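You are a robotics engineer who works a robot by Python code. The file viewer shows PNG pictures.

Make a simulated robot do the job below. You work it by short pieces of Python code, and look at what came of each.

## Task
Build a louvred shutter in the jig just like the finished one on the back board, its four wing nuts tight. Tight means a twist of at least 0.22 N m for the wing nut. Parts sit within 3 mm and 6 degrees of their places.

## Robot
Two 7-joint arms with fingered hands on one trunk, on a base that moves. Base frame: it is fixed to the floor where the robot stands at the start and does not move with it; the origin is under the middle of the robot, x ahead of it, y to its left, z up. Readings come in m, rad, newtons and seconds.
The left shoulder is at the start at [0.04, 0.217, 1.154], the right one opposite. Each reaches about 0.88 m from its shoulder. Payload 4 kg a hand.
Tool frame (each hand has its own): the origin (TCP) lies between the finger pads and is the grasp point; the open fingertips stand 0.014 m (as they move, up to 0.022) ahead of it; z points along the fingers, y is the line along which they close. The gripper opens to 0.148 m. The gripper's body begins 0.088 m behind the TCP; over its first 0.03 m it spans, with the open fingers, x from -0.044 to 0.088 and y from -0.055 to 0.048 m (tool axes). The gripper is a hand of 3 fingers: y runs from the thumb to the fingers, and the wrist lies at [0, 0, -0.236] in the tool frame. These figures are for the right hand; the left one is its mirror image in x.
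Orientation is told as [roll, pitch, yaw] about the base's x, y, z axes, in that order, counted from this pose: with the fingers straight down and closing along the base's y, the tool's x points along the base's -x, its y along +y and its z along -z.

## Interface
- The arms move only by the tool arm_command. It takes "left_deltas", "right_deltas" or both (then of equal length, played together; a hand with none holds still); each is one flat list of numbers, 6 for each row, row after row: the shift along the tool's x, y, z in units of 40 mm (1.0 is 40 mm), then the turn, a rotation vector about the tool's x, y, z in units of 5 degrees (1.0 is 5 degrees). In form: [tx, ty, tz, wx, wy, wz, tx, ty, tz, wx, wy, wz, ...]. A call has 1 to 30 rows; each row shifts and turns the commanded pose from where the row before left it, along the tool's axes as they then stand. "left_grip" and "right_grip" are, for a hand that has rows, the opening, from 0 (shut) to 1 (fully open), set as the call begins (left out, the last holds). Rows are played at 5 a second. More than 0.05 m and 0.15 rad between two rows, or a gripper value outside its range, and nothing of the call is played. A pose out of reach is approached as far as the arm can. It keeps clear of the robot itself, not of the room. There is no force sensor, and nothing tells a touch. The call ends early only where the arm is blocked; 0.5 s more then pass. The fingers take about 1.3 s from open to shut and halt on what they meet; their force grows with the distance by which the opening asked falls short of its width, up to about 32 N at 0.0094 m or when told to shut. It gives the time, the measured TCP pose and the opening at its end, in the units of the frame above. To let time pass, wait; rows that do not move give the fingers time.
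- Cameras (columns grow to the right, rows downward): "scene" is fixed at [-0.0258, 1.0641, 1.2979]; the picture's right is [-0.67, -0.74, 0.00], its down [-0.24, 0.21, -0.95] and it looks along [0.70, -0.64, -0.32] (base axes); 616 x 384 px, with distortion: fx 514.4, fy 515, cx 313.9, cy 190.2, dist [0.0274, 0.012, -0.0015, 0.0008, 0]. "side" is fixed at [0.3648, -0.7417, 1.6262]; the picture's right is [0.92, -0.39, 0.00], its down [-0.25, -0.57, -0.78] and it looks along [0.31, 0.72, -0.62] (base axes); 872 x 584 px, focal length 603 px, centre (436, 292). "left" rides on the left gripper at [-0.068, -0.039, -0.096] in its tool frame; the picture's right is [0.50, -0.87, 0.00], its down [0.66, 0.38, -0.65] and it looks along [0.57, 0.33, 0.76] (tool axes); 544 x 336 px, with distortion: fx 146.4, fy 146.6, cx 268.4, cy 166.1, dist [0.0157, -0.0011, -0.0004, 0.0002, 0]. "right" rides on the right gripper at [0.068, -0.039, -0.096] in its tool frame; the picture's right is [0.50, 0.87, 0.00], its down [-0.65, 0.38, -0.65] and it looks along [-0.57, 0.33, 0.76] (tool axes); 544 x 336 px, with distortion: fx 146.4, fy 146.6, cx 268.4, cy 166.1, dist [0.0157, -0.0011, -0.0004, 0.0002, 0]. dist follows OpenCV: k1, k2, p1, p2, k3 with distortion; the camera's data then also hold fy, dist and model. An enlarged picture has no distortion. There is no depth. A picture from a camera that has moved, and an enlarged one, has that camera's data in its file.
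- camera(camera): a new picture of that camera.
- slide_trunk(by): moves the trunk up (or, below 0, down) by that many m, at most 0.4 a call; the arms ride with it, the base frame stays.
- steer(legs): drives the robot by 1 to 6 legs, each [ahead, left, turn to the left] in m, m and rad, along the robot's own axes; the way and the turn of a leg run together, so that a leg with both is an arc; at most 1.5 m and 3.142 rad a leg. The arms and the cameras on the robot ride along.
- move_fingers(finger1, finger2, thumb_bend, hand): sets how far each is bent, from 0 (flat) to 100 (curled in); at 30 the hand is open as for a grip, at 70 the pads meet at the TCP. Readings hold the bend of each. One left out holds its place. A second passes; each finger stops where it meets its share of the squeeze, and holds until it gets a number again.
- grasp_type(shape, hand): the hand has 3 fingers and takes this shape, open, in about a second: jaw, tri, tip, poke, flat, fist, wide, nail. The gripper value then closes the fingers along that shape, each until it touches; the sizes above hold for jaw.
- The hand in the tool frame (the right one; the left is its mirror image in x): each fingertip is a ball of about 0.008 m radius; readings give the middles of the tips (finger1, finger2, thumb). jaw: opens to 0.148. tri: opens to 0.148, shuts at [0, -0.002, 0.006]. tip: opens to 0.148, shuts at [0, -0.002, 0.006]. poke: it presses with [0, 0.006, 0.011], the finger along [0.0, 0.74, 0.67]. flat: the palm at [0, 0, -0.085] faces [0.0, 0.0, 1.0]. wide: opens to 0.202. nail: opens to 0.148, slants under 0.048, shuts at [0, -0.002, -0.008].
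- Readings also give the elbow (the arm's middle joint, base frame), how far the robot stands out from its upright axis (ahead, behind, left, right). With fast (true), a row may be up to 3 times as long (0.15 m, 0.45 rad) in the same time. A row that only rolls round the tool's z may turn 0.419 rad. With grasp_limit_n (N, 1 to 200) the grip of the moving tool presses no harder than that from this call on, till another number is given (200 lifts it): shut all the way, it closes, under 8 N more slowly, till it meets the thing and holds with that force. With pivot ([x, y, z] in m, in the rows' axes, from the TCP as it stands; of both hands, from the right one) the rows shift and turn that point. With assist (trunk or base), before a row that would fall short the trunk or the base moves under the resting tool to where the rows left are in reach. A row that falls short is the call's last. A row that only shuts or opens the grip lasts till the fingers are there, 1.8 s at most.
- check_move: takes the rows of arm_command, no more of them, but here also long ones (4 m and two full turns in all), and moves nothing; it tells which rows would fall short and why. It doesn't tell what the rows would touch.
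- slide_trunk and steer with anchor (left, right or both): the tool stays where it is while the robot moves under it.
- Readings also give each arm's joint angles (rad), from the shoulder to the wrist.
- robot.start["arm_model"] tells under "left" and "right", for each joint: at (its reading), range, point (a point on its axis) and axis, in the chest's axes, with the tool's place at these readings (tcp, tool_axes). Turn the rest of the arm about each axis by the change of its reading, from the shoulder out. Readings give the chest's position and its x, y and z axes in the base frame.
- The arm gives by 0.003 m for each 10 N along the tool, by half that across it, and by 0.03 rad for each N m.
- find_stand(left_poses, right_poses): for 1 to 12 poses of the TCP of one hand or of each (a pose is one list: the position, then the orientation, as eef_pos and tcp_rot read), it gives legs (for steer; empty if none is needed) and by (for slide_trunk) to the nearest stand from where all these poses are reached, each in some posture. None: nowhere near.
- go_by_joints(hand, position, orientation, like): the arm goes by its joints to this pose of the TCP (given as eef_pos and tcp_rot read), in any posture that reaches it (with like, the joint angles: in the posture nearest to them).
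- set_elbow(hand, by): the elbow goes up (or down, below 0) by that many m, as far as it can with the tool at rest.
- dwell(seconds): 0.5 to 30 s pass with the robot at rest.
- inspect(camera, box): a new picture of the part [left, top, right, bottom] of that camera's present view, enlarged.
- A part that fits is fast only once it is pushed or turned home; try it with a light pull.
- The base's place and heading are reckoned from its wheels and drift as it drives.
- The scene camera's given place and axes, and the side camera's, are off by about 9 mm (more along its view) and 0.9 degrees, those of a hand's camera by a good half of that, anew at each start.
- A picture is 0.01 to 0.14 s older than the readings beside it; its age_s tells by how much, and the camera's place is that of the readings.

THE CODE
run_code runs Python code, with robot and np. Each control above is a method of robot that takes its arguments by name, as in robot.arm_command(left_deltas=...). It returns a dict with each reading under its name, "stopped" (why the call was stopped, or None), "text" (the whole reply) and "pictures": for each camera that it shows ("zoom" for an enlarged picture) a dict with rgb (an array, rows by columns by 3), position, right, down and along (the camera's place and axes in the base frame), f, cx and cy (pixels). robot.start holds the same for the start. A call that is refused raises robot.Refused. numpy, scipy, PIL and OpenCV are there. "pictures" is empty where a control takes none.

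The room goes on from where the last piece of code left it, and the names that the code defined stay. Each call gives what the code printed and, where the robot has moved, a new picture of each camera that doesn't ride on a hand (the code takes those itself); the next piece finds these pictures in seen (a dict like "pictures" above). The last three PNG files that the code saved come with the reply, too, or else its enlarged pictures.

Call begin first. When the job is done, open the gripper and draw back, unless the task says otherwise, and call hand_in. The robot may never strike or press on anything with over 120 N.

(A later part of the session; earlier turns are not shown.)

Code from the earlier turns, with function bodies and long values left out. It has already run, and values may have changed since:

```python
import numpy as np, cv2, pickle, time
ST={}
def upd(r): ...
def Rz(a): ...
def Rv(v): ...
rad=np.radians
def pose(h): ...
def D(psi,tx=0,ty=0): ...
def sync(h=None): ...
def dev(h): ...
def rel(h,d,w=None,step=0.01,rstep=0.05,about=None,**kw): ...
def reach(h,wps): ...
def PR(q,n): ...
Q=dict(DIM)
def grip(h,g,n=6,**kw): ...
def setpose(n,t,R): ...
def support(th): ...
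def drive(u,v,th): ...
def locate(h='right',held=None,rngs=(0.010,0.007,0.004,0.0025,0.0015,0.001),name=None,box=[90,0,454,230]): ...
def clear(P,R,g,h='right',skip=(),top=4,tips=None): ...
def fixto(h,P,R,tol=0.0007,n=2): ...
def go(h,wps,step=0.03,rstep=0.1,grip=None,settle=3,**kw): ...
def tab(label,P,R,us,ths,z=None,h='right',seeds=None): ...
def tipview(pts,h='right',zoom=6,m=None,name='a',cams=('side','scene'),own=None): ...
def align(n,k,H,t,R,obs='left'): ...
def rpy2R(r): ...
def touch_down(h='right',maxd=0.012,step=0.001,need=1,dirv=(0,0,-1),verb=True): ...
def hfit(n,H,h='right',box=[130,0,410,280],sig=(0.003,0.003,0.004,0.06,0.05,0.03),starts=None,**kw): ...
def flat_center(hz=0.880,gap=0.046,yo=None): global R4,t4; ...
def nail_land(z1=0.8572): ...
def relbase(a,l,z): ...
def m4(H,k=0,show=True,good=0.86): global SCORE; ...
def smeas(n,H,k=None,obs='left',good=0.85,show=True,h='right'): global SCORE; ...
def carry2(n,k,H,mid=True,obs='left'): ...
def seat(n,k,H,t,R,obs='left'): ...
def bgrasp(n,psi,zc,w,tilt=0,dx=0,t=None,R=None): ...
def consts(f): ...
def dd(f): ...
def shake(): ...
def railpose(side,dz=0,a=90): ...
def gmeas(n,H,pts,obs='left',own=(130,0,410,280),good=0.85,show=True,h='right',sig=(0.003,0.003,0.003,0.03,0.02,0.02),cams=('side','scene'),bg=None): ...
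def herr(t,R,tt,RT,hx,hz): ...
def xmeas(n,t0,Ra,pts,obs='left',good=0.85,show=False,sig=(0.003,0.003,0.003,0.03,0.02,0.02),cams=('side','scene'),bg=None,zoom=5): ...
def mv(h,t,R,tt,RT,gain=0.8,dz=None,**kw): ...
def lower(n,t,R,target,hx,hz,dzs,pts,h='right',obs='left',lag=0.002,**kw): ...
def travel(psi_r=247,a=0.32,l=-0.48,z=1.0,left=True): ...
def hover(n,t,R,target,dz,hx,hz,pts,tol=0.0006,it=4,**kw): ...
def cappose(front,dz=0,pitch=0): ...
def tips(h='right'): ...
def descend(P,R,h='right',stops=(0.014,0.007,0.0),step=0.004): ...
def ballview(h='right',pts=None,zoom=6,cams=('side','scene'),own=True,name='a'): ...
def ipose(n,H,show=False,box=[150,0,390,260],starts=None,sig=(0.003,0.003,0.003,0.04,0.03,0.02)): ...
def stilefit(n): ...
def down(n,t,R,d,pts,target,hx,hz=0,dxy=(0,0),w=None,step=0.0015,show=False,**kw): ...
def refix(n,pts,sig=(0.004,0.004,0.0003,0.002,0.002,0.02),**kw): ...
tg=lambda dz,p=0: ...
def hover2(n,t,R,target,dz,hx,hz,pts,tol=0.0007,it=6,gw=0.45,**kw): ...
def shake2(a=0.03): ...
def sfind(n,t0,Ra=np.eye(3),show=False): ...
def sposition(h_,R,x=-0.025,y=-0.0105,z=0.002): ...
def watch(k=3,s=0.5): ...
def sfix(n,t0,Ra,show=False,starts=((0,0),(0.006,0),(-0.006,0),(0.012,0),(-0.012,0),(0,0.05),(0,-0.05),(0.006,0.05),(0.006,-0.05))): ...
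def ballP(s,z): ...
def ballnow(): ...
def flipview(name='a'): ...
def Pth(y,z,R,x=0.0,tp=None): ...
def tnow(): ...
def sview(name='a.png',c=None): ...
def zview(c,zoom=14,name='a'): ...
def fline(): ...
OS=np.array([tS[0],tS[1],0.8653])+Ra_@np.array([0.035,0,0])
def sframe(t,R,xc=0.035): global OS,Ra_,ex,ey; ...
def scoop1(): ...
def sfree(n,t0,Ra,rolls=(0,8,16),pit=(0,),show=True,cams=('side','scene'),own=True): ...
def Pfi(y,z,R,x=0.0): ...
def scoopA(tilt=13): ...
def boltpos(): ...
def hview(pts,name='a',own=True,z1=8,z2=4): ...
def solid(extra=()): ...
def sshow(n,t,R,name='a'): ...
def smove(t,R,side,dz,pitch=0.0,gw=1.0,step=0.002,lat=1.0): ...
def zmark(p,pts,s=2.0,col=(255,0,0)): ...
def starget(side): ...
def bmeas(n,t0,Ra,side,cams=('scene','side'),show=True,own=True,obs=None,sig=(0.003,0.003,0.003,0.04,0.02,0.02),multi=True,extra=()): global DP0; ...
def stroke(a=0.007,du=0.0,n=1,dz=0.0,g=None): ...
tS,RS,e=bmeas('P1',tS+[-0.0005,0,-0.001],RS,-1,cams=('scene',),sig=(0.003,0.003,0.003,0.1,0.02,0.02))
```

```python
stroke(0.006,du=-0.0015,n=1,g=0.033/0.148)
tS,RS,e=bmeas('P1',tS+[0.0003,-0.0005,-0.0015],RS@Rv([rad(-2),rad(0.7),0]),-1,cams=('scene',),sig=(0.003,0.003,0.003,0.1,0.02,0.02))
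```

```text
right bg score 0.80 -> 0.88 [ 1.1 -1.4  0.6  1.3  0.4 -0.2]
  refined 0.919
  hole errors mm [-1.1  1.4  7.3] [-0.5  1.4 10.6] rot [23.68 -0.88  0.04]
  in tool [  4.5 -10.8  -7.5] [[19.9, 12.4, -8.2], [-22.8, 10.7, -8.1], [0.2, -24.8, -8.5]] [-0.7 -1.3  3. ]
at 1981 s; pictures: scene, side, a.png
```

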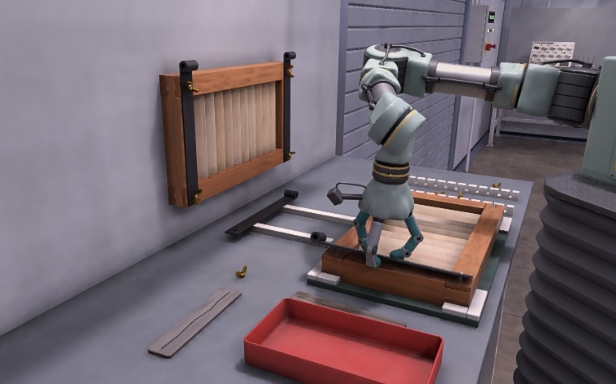

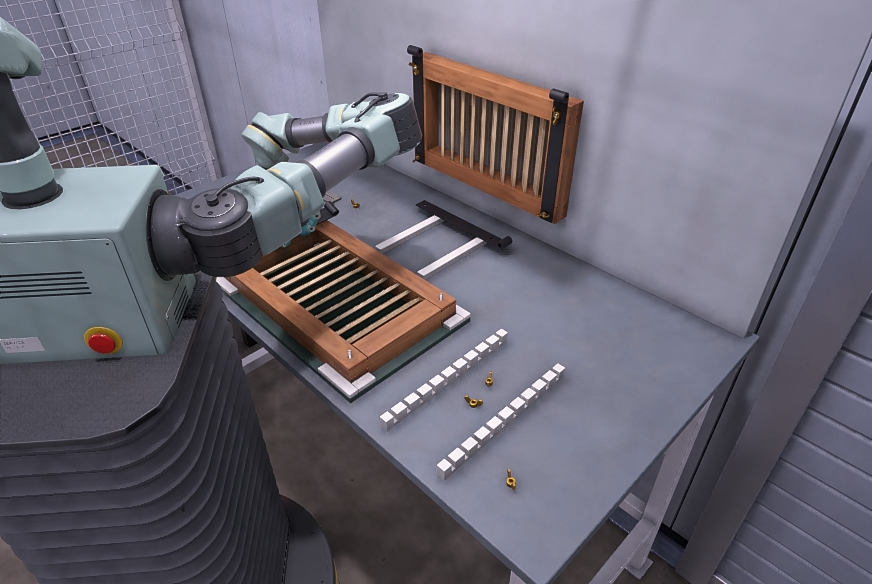

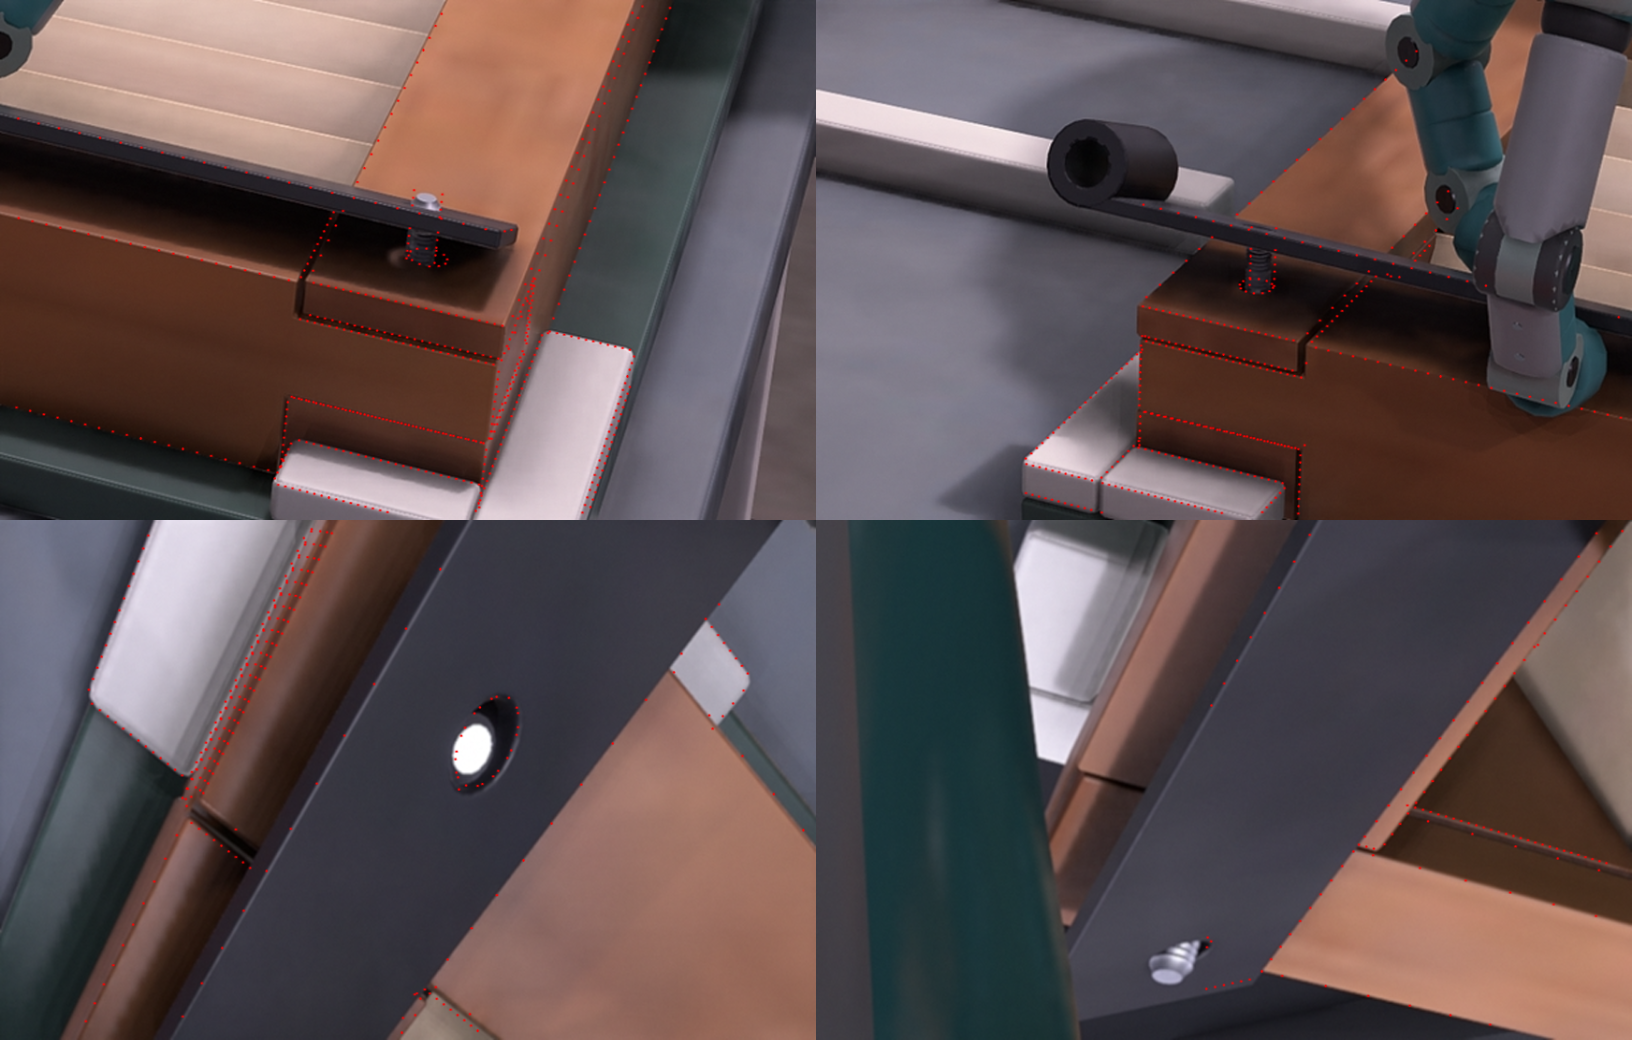

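```python
stroke(0.004,du=-0.001,n=1,g=0.040/0.148)
hview([np.array([-0.198,0.7106,0.915]),np.array([-0.198,0.4897,0.915])],name='b')
rel('right',[-0.001,0,0.0005],step=0.002,settle=4,grip=0.048/0.148)
print(tips(),dev('right'))
hview([np.array([-0.198,0.7106,0.915]),np.array([-0.198,0.4897,0.915])])
```

```text
[[ 0.0221  0.0135 -0.009 ]
 [-0.0219  0.014  -0.0086]
 [-0.0004 -0.0333 -0.0089]] (array([-1.7, -0. ,  1.9]), array([ 2.4,  1. , -1. ]))
at 1986 s; pictures: scene, side, b.png, a.png
```

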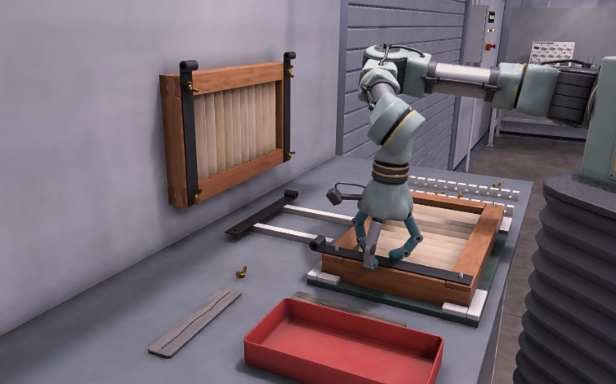

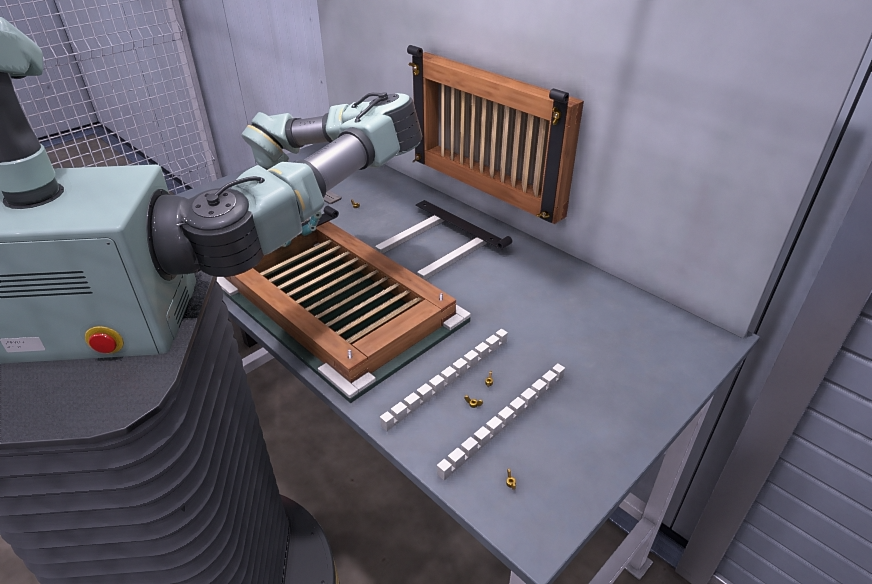

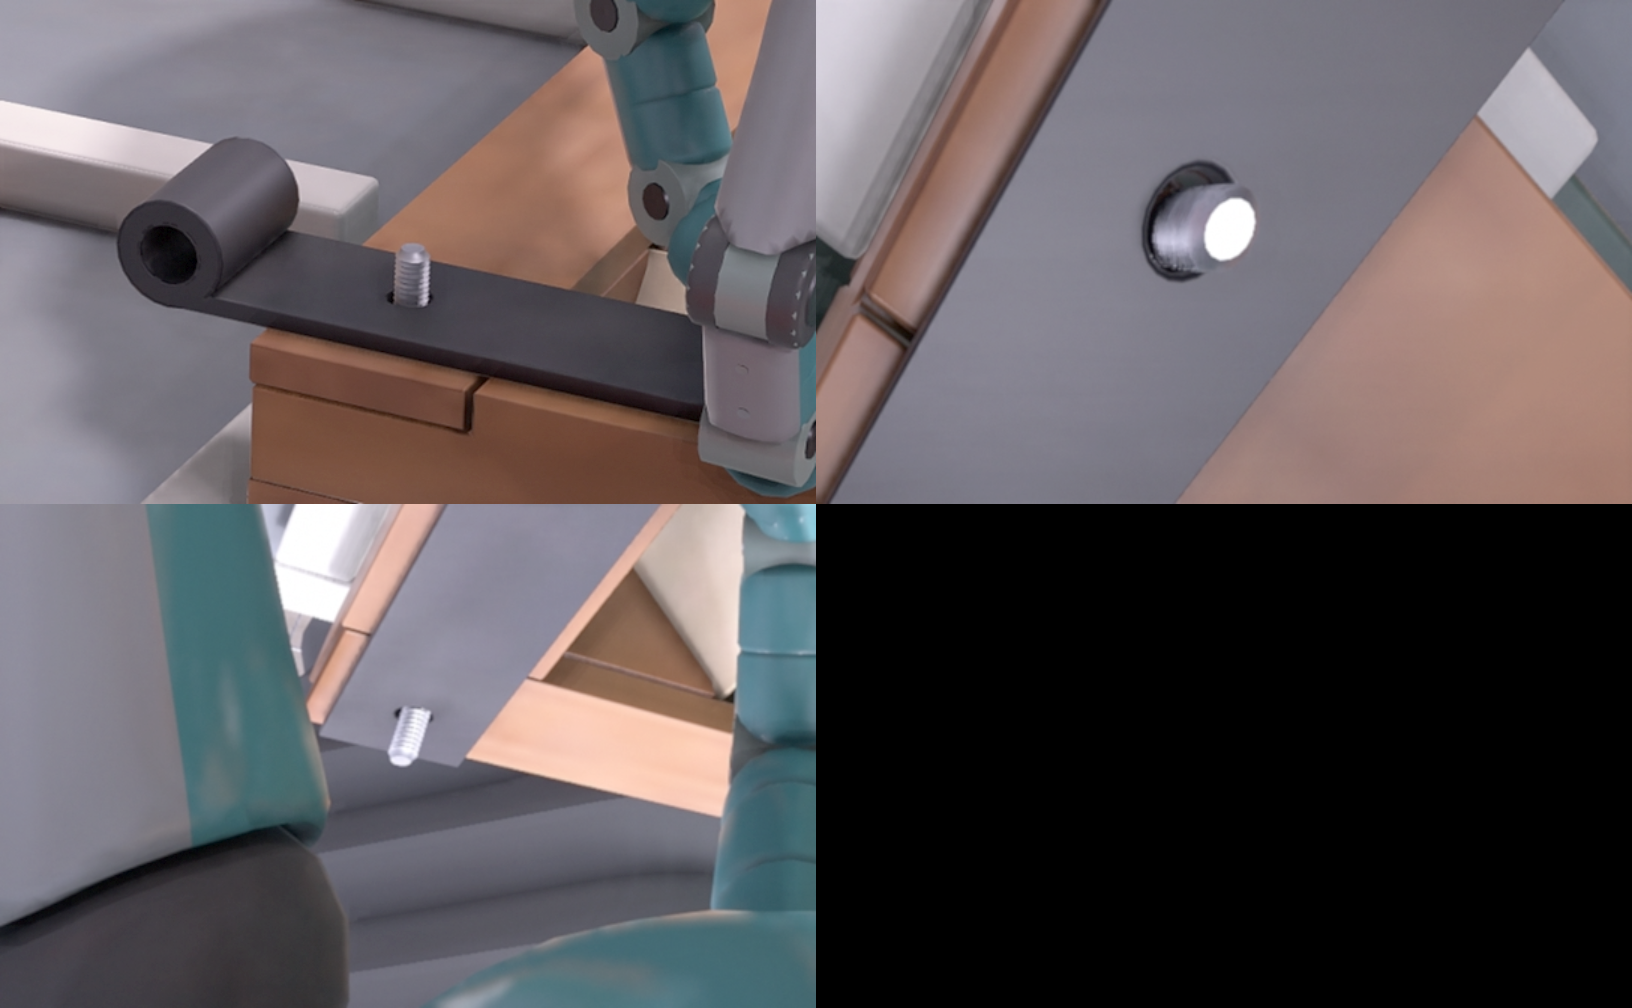

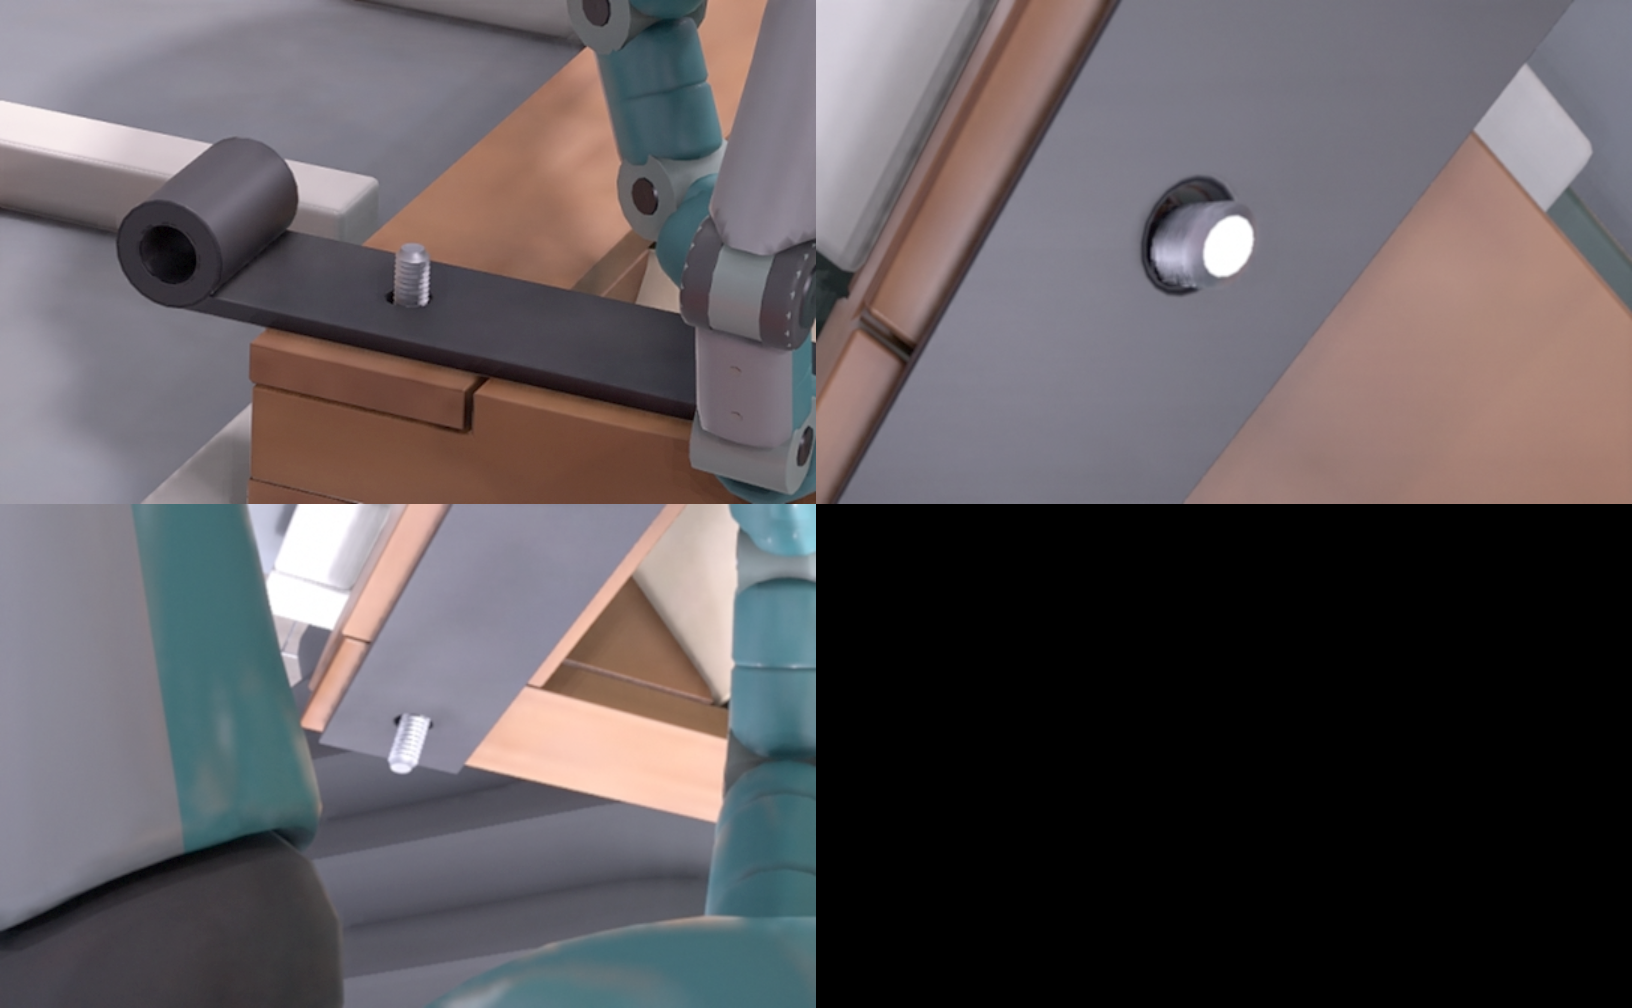

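```python
rel('right',[0,0,0.012],step=0.003,settle=0)
rel('right',[0,0,0.06],step=0.012,settle=2)
sync()
tt,RT=starget(-1)
tS,RS,e=bmeas('P1',tt,RT,-1,cams=('scene',),own=False,show=False)
setpose('P1',tS,RS)
r=upd(robot.grasp_type(shape='jaw',hand='right'))
grip('right',0.058/0.148,4,grasp_limit_n=6)
t2,R2=sfix('P2',*PR(Q,'P2'),show=False)
Rs_=Rz(np.arctan2(R2[1,0],R2[0,0])); Rg=Rs_@D(90,10)
sframe(t2,R2,0.03)
Pc=Pfi(0.0275,0.003,Rg)
print(Pc,clear(Pc,Rg,0.058/0.148),clear(Pc+[0,0,0.03],Rg,0.058/0.148))
wps_=[(np.array([-0.1,0.76,0.97]),D(45)),(np.array([0.01,0.9,0.95]),D(85,5)),(Pc+[0,0,0.03],Rg)]
print(reach('right',wps_+[(Pc,Rg),(Pc+[-0.013,-0.11,0],Rg)]))
```

```text
refined 0.936
  hole errors mm [-1.3 -0.3  1.2] [-3.7 -0.3  2.2] rot [ 0.06 -0.25  0.64]
  in tool [ -4.6 -11.4  71. ] [[27.3, 15.9, -7.5], [-27.2, 15.5, -8.9], [0.3, -31.8, -8.0]] [0. 0. 0.]
grip 0.058 [[0.0318, 0.0191, 0.0069], [-0.0306, 0.0178, 0.0058], [0.0, -0.0366, 0.0056]] [-0.1  0.1 -0.1] [0. 0. 0.]
  refined 0.979
P2 [-0.018   0.9805  0.8654] [-0.02  0.    0.27] 0.98
[0.0125 0.9888 0.8713] [('bench', 1.2), ('P2', 2.8), ('model', 15.3), ('wall', 58.0)] [('model', 7.3), ('P2', 14.5), ('bench', 31.2), ('wall', 58.0)]
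(True, 'every row is in reach')
at 1993 s; pictures: scene, side, 5175_zoom.png, 5176_zoom.png, 5177_zoom.png
```

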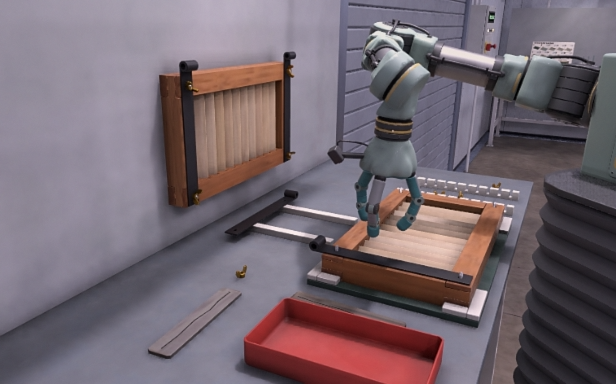

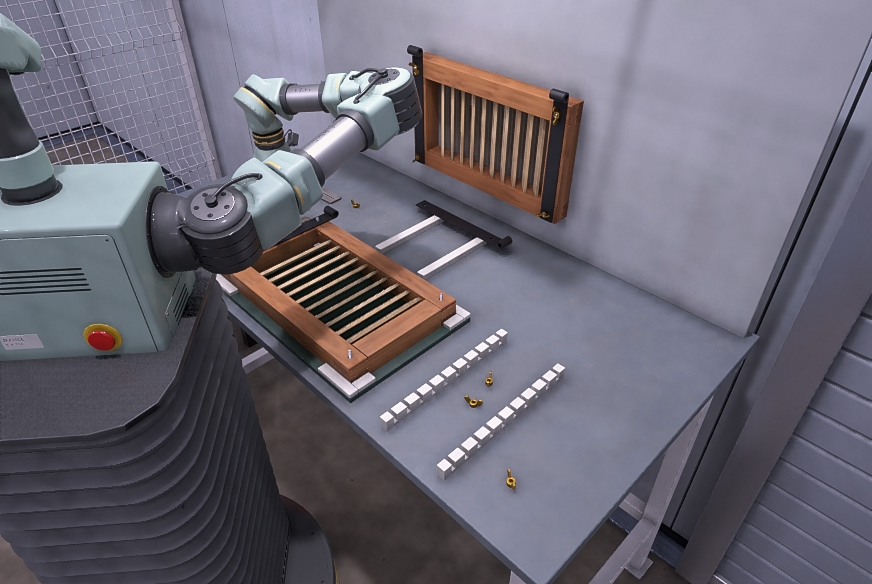

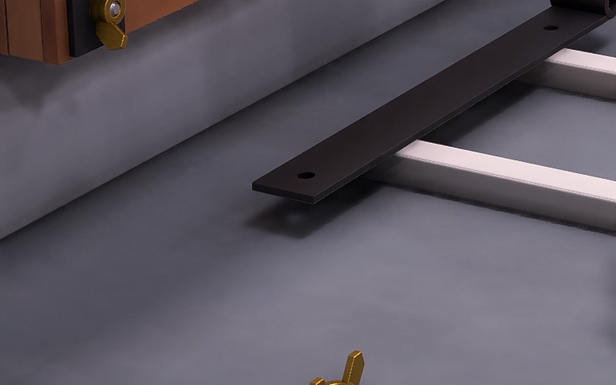

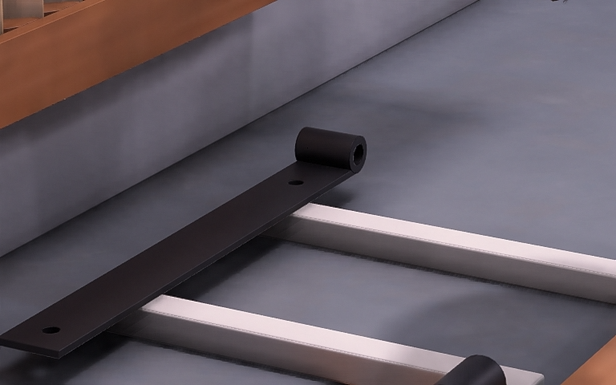

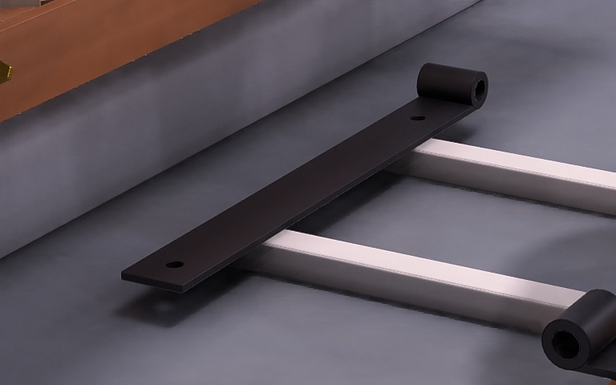

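```python
setpose('P1',*starget(-1)); setpose('P2',np.array([t2[0],t2[1],0.8653]),Rs_)
wps_=[(np.array([-0.1,0.76,0.97]),D(45)),(np.array([0.0125,0.90,0.935]),Rg),(Pc+[0,-0.04,0.018],Rg)]
print(reach('right',wps_+[(Pc+[0,0,0.016],Rg),(Pc,Rg)]),clear(Pc+[0,0,0.018],Rg,0.058/0.148))
go('right',wps_)
go('right',[(Pc+[0,-0.002,0.016],Rg)],step=0.006)
fixto('right',Pfi(0.0275,0.018,Rg),Rg)
f0=tips().copy()
for z in (0.011,0.006,0.0035):
    e=Pfi(0.0275,z,Rg)-pose('right')[0]
    rel('right',e*np.array([0.6,0.6,1]),step=0.003,settle=2); print(tnow(),np.abs(tips()-f0).max(1))
sview('a')
```

```text
(True, 'every row is in reach') [('P2', 6.2), ('model', 8.2), ('bench', 19.2), ('wall', 58.0)]
fixto [-1.  -0.8  1.2] [-0.5 -2.   0.5]
[[-30.4, 27.1, 9.9], [32.0, 25.6, 10.7], [1.4, -28.0, 1.4]] [0. 0. 0.]
[[-31.4, 27.7, 5.9], [31.0, 26.2, 6.7], [0.4, -27.4, -2.6]] [0. 0. 0.]
[[-31.4, 29.2, 4.3], [31.0, 27.7, 5.1], [0.3, -25.8, -4.2]] [0. 0. 0.]
at 2004 s; pictures: scene, side, a.png
```

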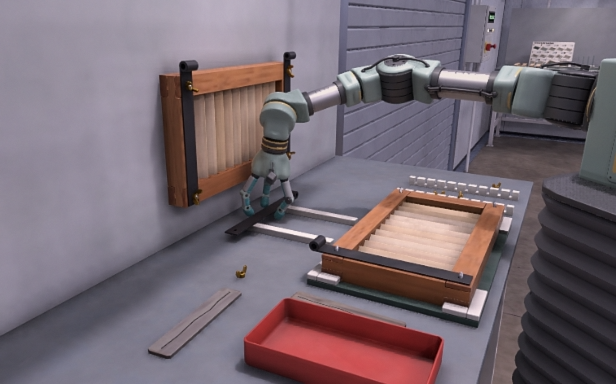

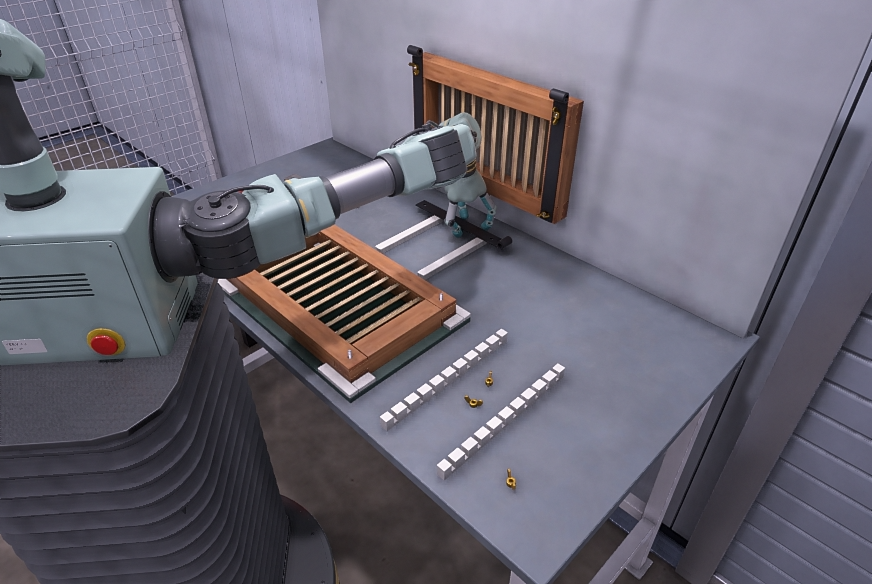

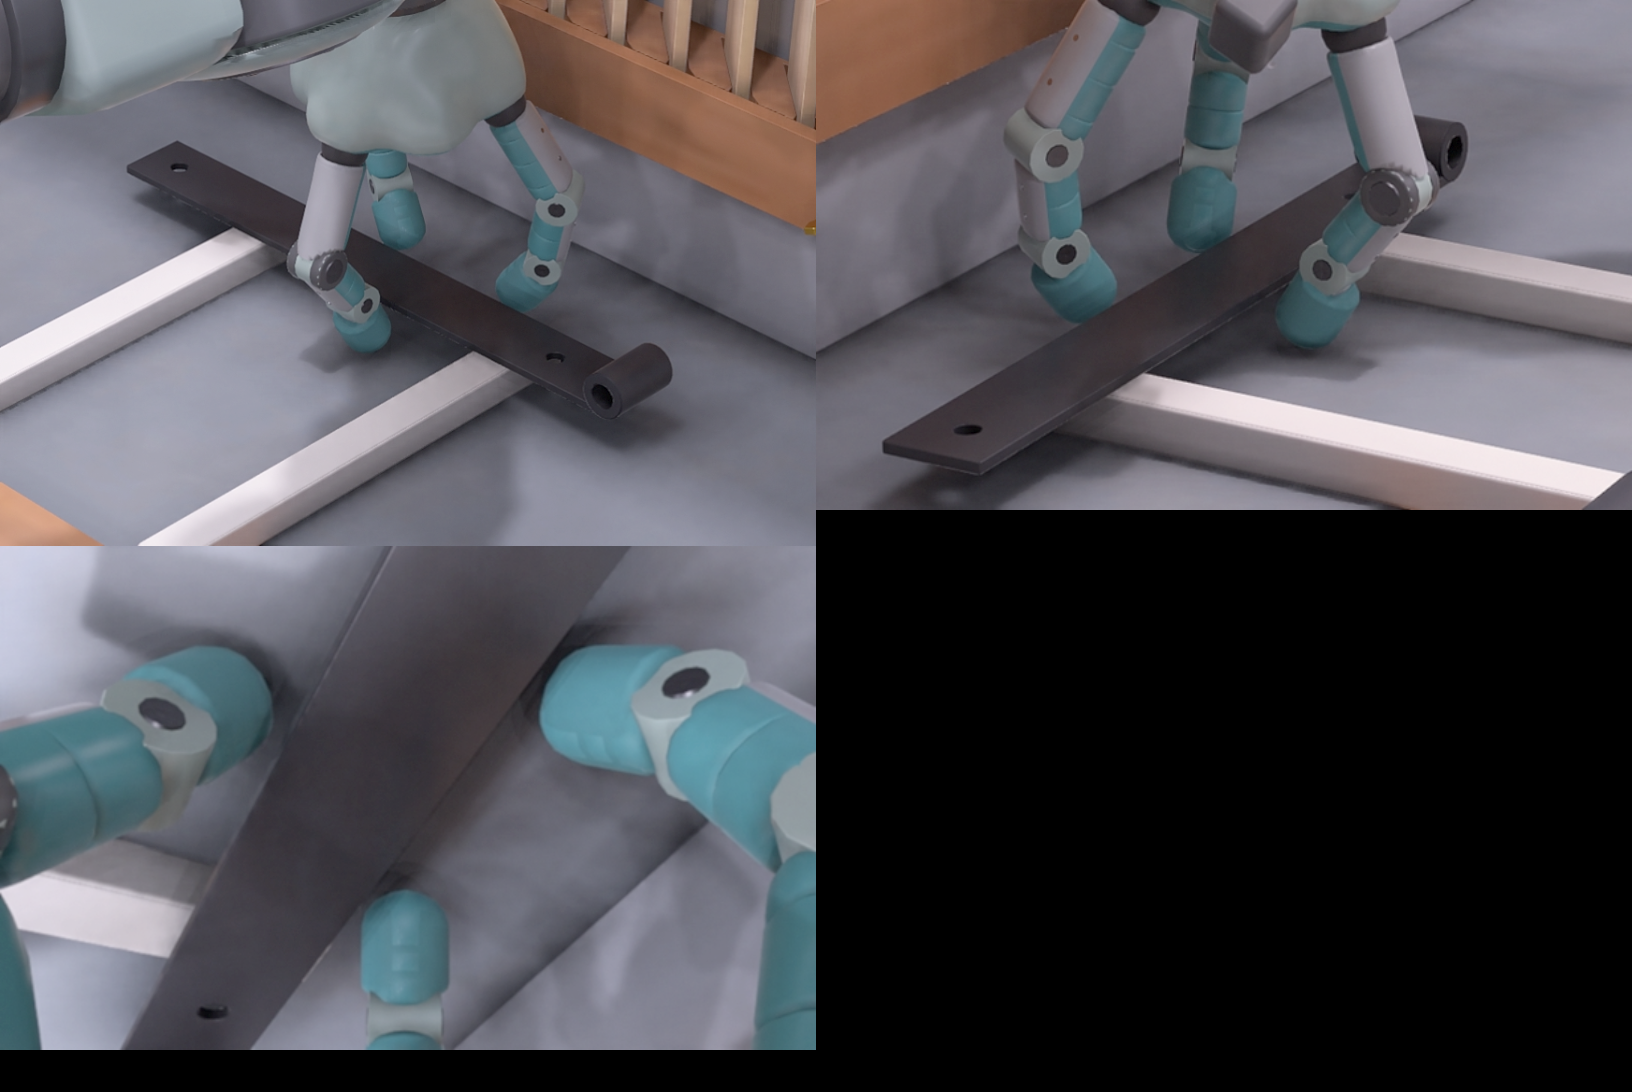

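```python
rel('right',[0,-0.002,-0.0022],step=0.002,settle=2); print(tnow())
grip('right',0.040/0.148,5,grasp_limit_n=6); print(tnow())
rel('right',[-0.004,-0.04,0],step=0.005,settle=1); print(tnow())
rel('right',[-0.0095,-0.085,0],w=np.array([rad(-6),0,0]),about=OS+[0,-0.04,0.001],step=0.006,rstep=0.02,settle=2); print(tnow(),ST['right_opening'])
grip('right',0.060/0.148,4)
rel('right',[0,0,0.06],step=0.01)
t2,R2=sfix('P2',np.array([-0.0315,0.8555,0.8653]),np.eye(3),show=True)
```

```text
[[-30.5, 26.4, 2.0], [31.9, 24.9, 2.6], [1.3, -27.9, -6.7]]
grip 0.0415 [[0.022, 0.0141, 0.005], [-0.0214, 0.0139, 0.0049], [0.0002, -0.0292, 0.0056]] [-1.4 -1.5  0.5] [ 1.4  6.  -1.5]
[[-21.1, 20.3, 2.7], [22.3, 20.1, 2.7], [0.7, -22.2, -5.5]]
[[-26.1, -16.6, 3.1], [16.5, -18.1, 3.0], [-4.6, -59.3, -5.7]]
[[-38.6, -102.9, -0.3], [7.2, -104.0, 0.1], [-15.2, -146.6, -3.8]] 0.0398
grip 0.0607 [[0.0328, 0.0193, 0.0065], [-0.033, 0.0188, 0.0058], [-0.0002, -0.0378, 0.0056]] [-2.8 -0.6  1.1] [1.1 2.4 1.1]
  refined 0.937
P2 [-0.0323  0.8555  0.8654] [-0.3  -0.02 -0.78] 0.94
at 2018 s; pictures: scene, side, a.png
```

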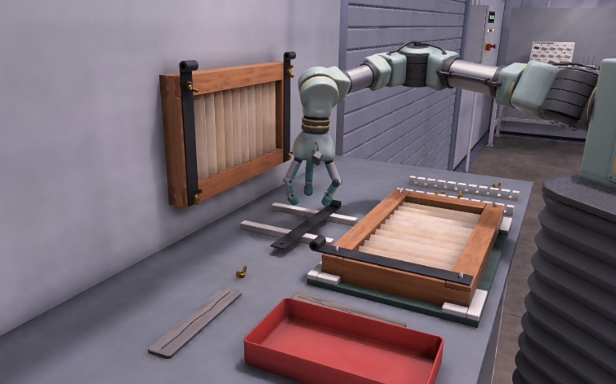

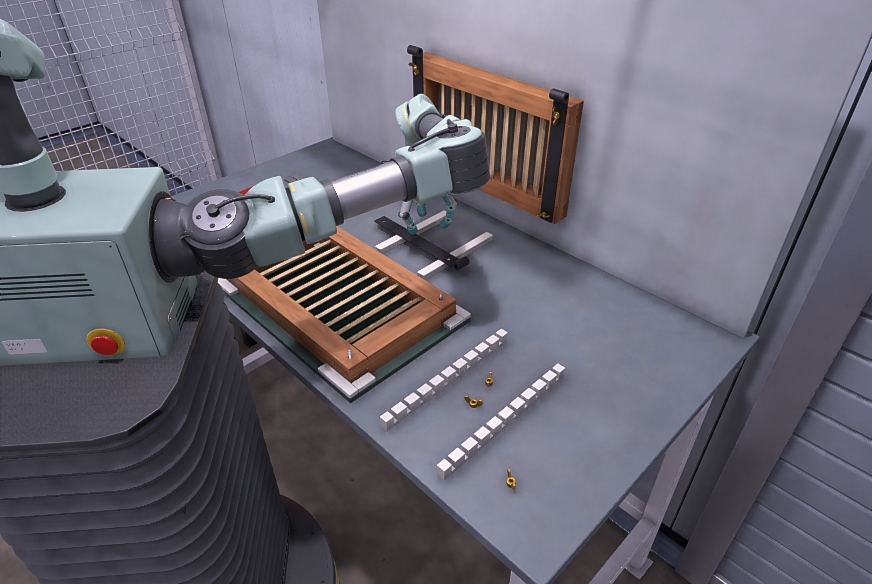

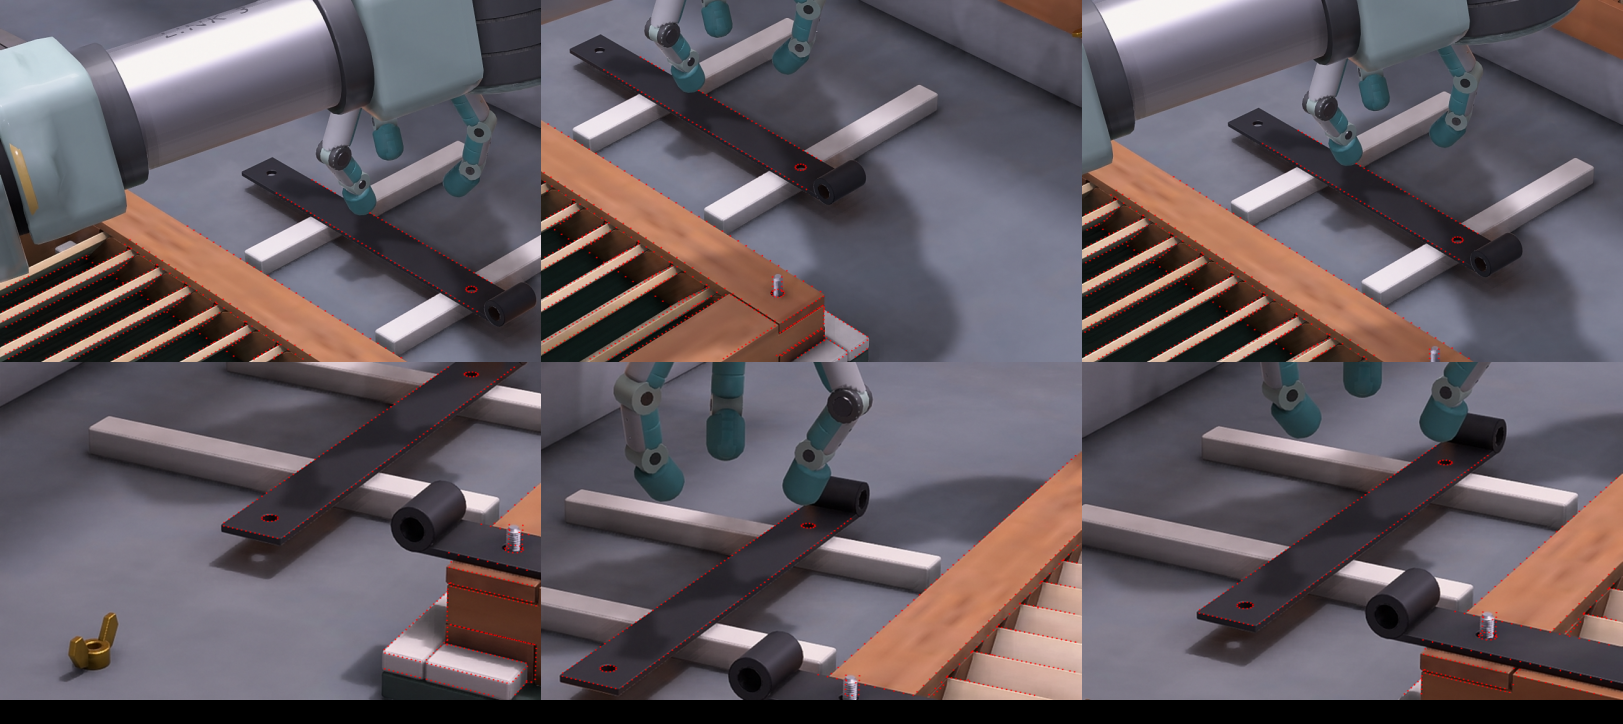

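```python
setpose('P2',np.array([t2[0],t2[1],0.8653]),Rz(rad(-0.78)))
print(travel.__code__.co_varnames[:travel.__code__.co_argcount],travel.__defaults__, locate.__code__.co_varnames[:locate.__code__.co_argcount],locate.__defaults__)
dd(locate)
for lab,P_,R_ in [('pick',np.array([0.003,0.845,0.853]),D(270)),('pickT',np.array([0.003,0.845,0.853]),D(270,13)),('R',np.array([0.206,0.635,0.905]),D(0,5))]:
    tab(lab,P_,R_,[-0.3,-0.25,-0.2],[15,20,25,30])
print([ (th,round(0.41-support(th),3)) for th in (0,15,20,25,30,50)])
```

```text
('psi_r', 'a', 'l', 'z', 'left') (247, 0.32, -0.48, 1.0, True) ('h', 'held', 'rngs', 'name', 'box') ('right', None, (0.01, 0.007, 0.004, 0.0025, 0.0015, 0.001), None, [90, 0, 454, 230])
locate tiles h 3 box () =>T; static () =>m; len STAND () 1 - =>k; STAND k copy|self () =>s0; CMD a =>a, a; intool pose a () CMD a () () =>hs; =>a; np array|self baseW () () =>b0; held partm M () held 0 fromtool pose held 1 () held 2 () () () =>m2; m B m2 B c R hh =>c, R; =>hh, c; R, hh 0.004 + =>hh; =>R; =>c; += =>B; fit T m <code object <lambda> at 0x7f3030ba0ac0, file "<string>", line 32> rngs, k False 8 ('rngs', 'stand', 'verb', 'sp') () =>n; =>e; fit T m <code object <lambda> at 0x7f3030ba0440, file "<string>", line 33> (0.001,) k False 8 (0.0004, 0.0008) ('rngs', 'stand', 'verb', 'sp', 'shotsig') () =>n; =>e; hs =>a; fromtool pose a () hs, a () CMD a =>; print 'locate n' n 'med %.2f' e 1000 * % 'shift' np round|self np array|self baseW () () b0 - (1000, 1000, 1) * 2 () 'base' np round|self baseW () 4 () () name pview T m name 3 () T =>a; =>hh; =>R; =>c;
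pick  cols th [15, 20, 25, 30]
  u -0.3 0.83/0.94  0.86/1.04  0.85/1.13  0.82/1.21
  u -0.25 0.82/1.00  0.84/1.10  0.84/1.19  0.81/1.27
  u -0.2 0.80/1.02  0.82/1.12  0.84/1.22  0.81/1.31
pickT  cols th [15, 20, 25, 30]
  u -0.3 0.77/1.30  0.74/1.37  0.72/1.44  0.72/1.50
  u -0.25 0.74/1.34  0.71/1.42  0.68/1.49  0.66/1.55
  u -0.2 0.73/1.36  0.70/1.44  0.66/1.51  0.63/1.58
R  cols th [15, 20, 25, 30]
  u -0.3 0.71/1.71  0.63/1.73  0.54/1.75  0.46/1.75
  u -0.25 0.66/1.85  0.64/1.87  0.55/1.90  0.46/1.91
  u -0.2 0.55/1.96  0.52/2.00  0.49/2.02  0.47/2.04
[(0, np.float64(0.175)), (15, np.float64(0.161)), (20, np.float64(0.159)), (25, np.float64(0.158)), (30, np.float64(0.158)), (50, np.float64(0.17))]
at 2018 s; pictures: none, as the robot has not moved
```

```python
sync()
go('right',[(np.array([0.0,0.80,1.0]),D(40)),(np.array([-0.02,0.76,1.0]),D(-20)),(np.array([-0.03,0.74,1.0]),D(-60))])
drive(-0.25,0.159,22)
print(pose('right')[0])
go('right',[(np.array([0.05,0.74,0.99]),D(-90))])
_=locate('right')
print(ST['right_joint angles'],pose('left')[0])
```

```text
base [-0.246  0.158 21.972] None []
[-0.013   0.6726  1.0016]
locate n 2281 med 0.30 shift [ 3.53  0.3  -0.1 ] base [-0.2426  0.1586 21.8718]
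[1.929, 1.312, -1.855, 1.682, -2.133, 1.986, 0.084] [-0.7189  0.2601  1.0507]
at 2030 s; pictures: scene, side, 5219_zoom.png, 5220_zoom.png, 5221_zoom.png
```

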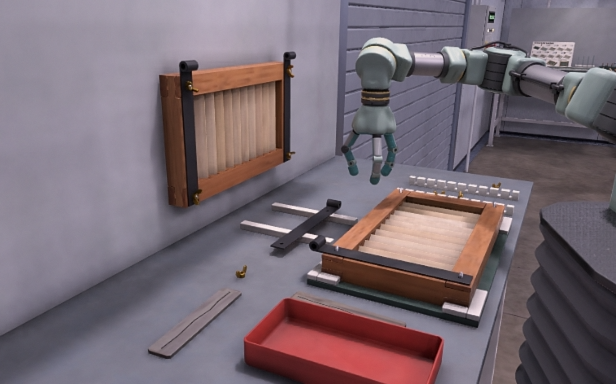

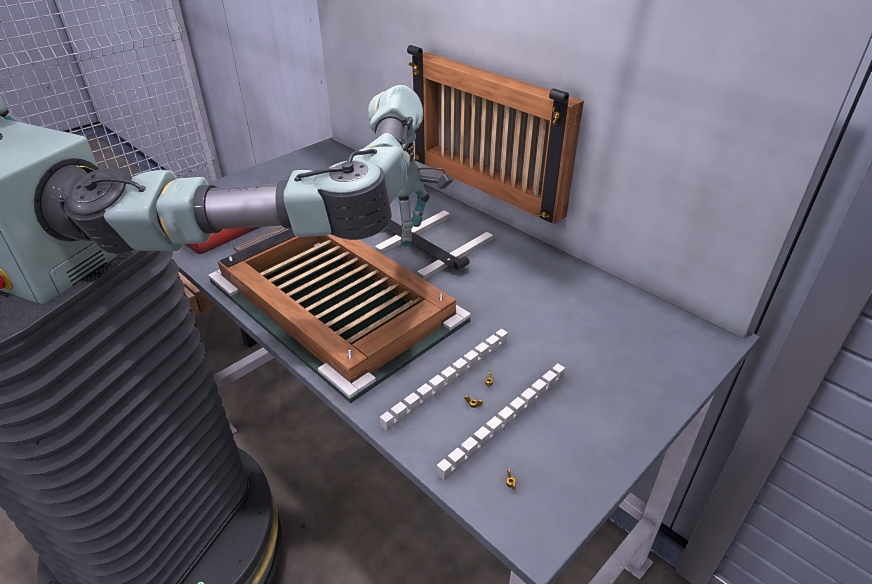

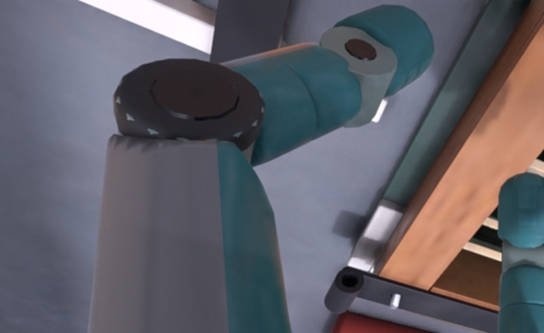

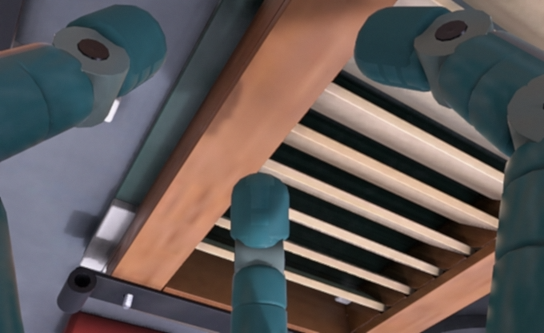

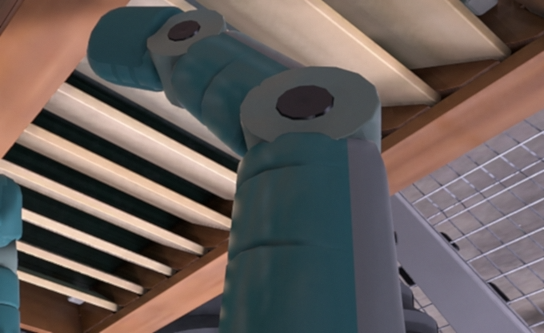

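```python
go('right',[(np.array([0.003,0.83,0.95]),D(270,8))])
r=upd(robot.grasp_type(shape='nail',hand='right'))
grip('right',0.057/0.148,5,grasp_limit_n=5)
sframe(t2,R2,0.0345)
scoopA()
sview('a')
```

```text
grip 0.0561 [[0.0314, 0.0182, -0.0031], [-0.031, 0.0178, -0.0039], [-0.0005, -0.0361, -0.0029]] [-1.6 -1.  -1.1] [ 4.4 -3.   0.9]
grip 0.056 [[0.0312, 0.0183, -0.0038], [-0.0297, 0.0178, -0.0043], [0.0002, -0.0353, -0.0041]] [-1.6 -1.  -1.1] [ 4.4 -3.   0.9]
fixto [ 0.2  0.2 -0.4] [ 0.9  1.  -4.5]
[[31.3, -26.4, 10.7], [-29.6, -26.3, 11.2], [-0.2, 26.5, 23.6]] [0. 0. 0.]
[[29.3, -25.0, 3.7], [-31.6, -24.9, 4.2], [-2.1, 27.9, 16.6]] [0. 0. 0.]
[[30.9, -25.9, -1.8], [-30.0, -25.8, -1.3], [-0.5, 27.0, 11.1]] [0. 0. 0.]
[[30.3, -24.4, -7.4], [-30.6, -24.3, -6.9], [-1.1, 28.6, 5.5]] [0. 0. 0.]
[[27.3, -22.8, -8.0], [-28.0, -23.3, -7.8], [-0.2, 23.6, 3.3]] [-0.1  1.4 -1. ]
[[27.0, -23.0, -8.3], [-28.3, -23.6, -8.1], [-0.5, 23.4, 3.0]] [0. 0. 0.] [-0.4  1.2 -0.1]
[[26.9, -23.0, -8.1], [-27.2, -23.3, -7.8], [-0.6, 23.4, 3.2]] [0.     0.0012 0.    ] [-0.5  1.3  1.3]
[[26.9, -22.9, -8.2], [-27.2, -23.2, -7.9], [-0.7, 23.5, 3.1]] [0.     0.0012 0.    ] [-0.6  1.4  2.4]
[[27.3, -22.6, -6.6], [-27.9, -23.3, -6.4], [-0.8, 24.0, 2.8]] [0.0019 0.002  0.    ] [-0.7  1.9  3.3]
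at 2049 s; pictures: scene, side, a.png
```

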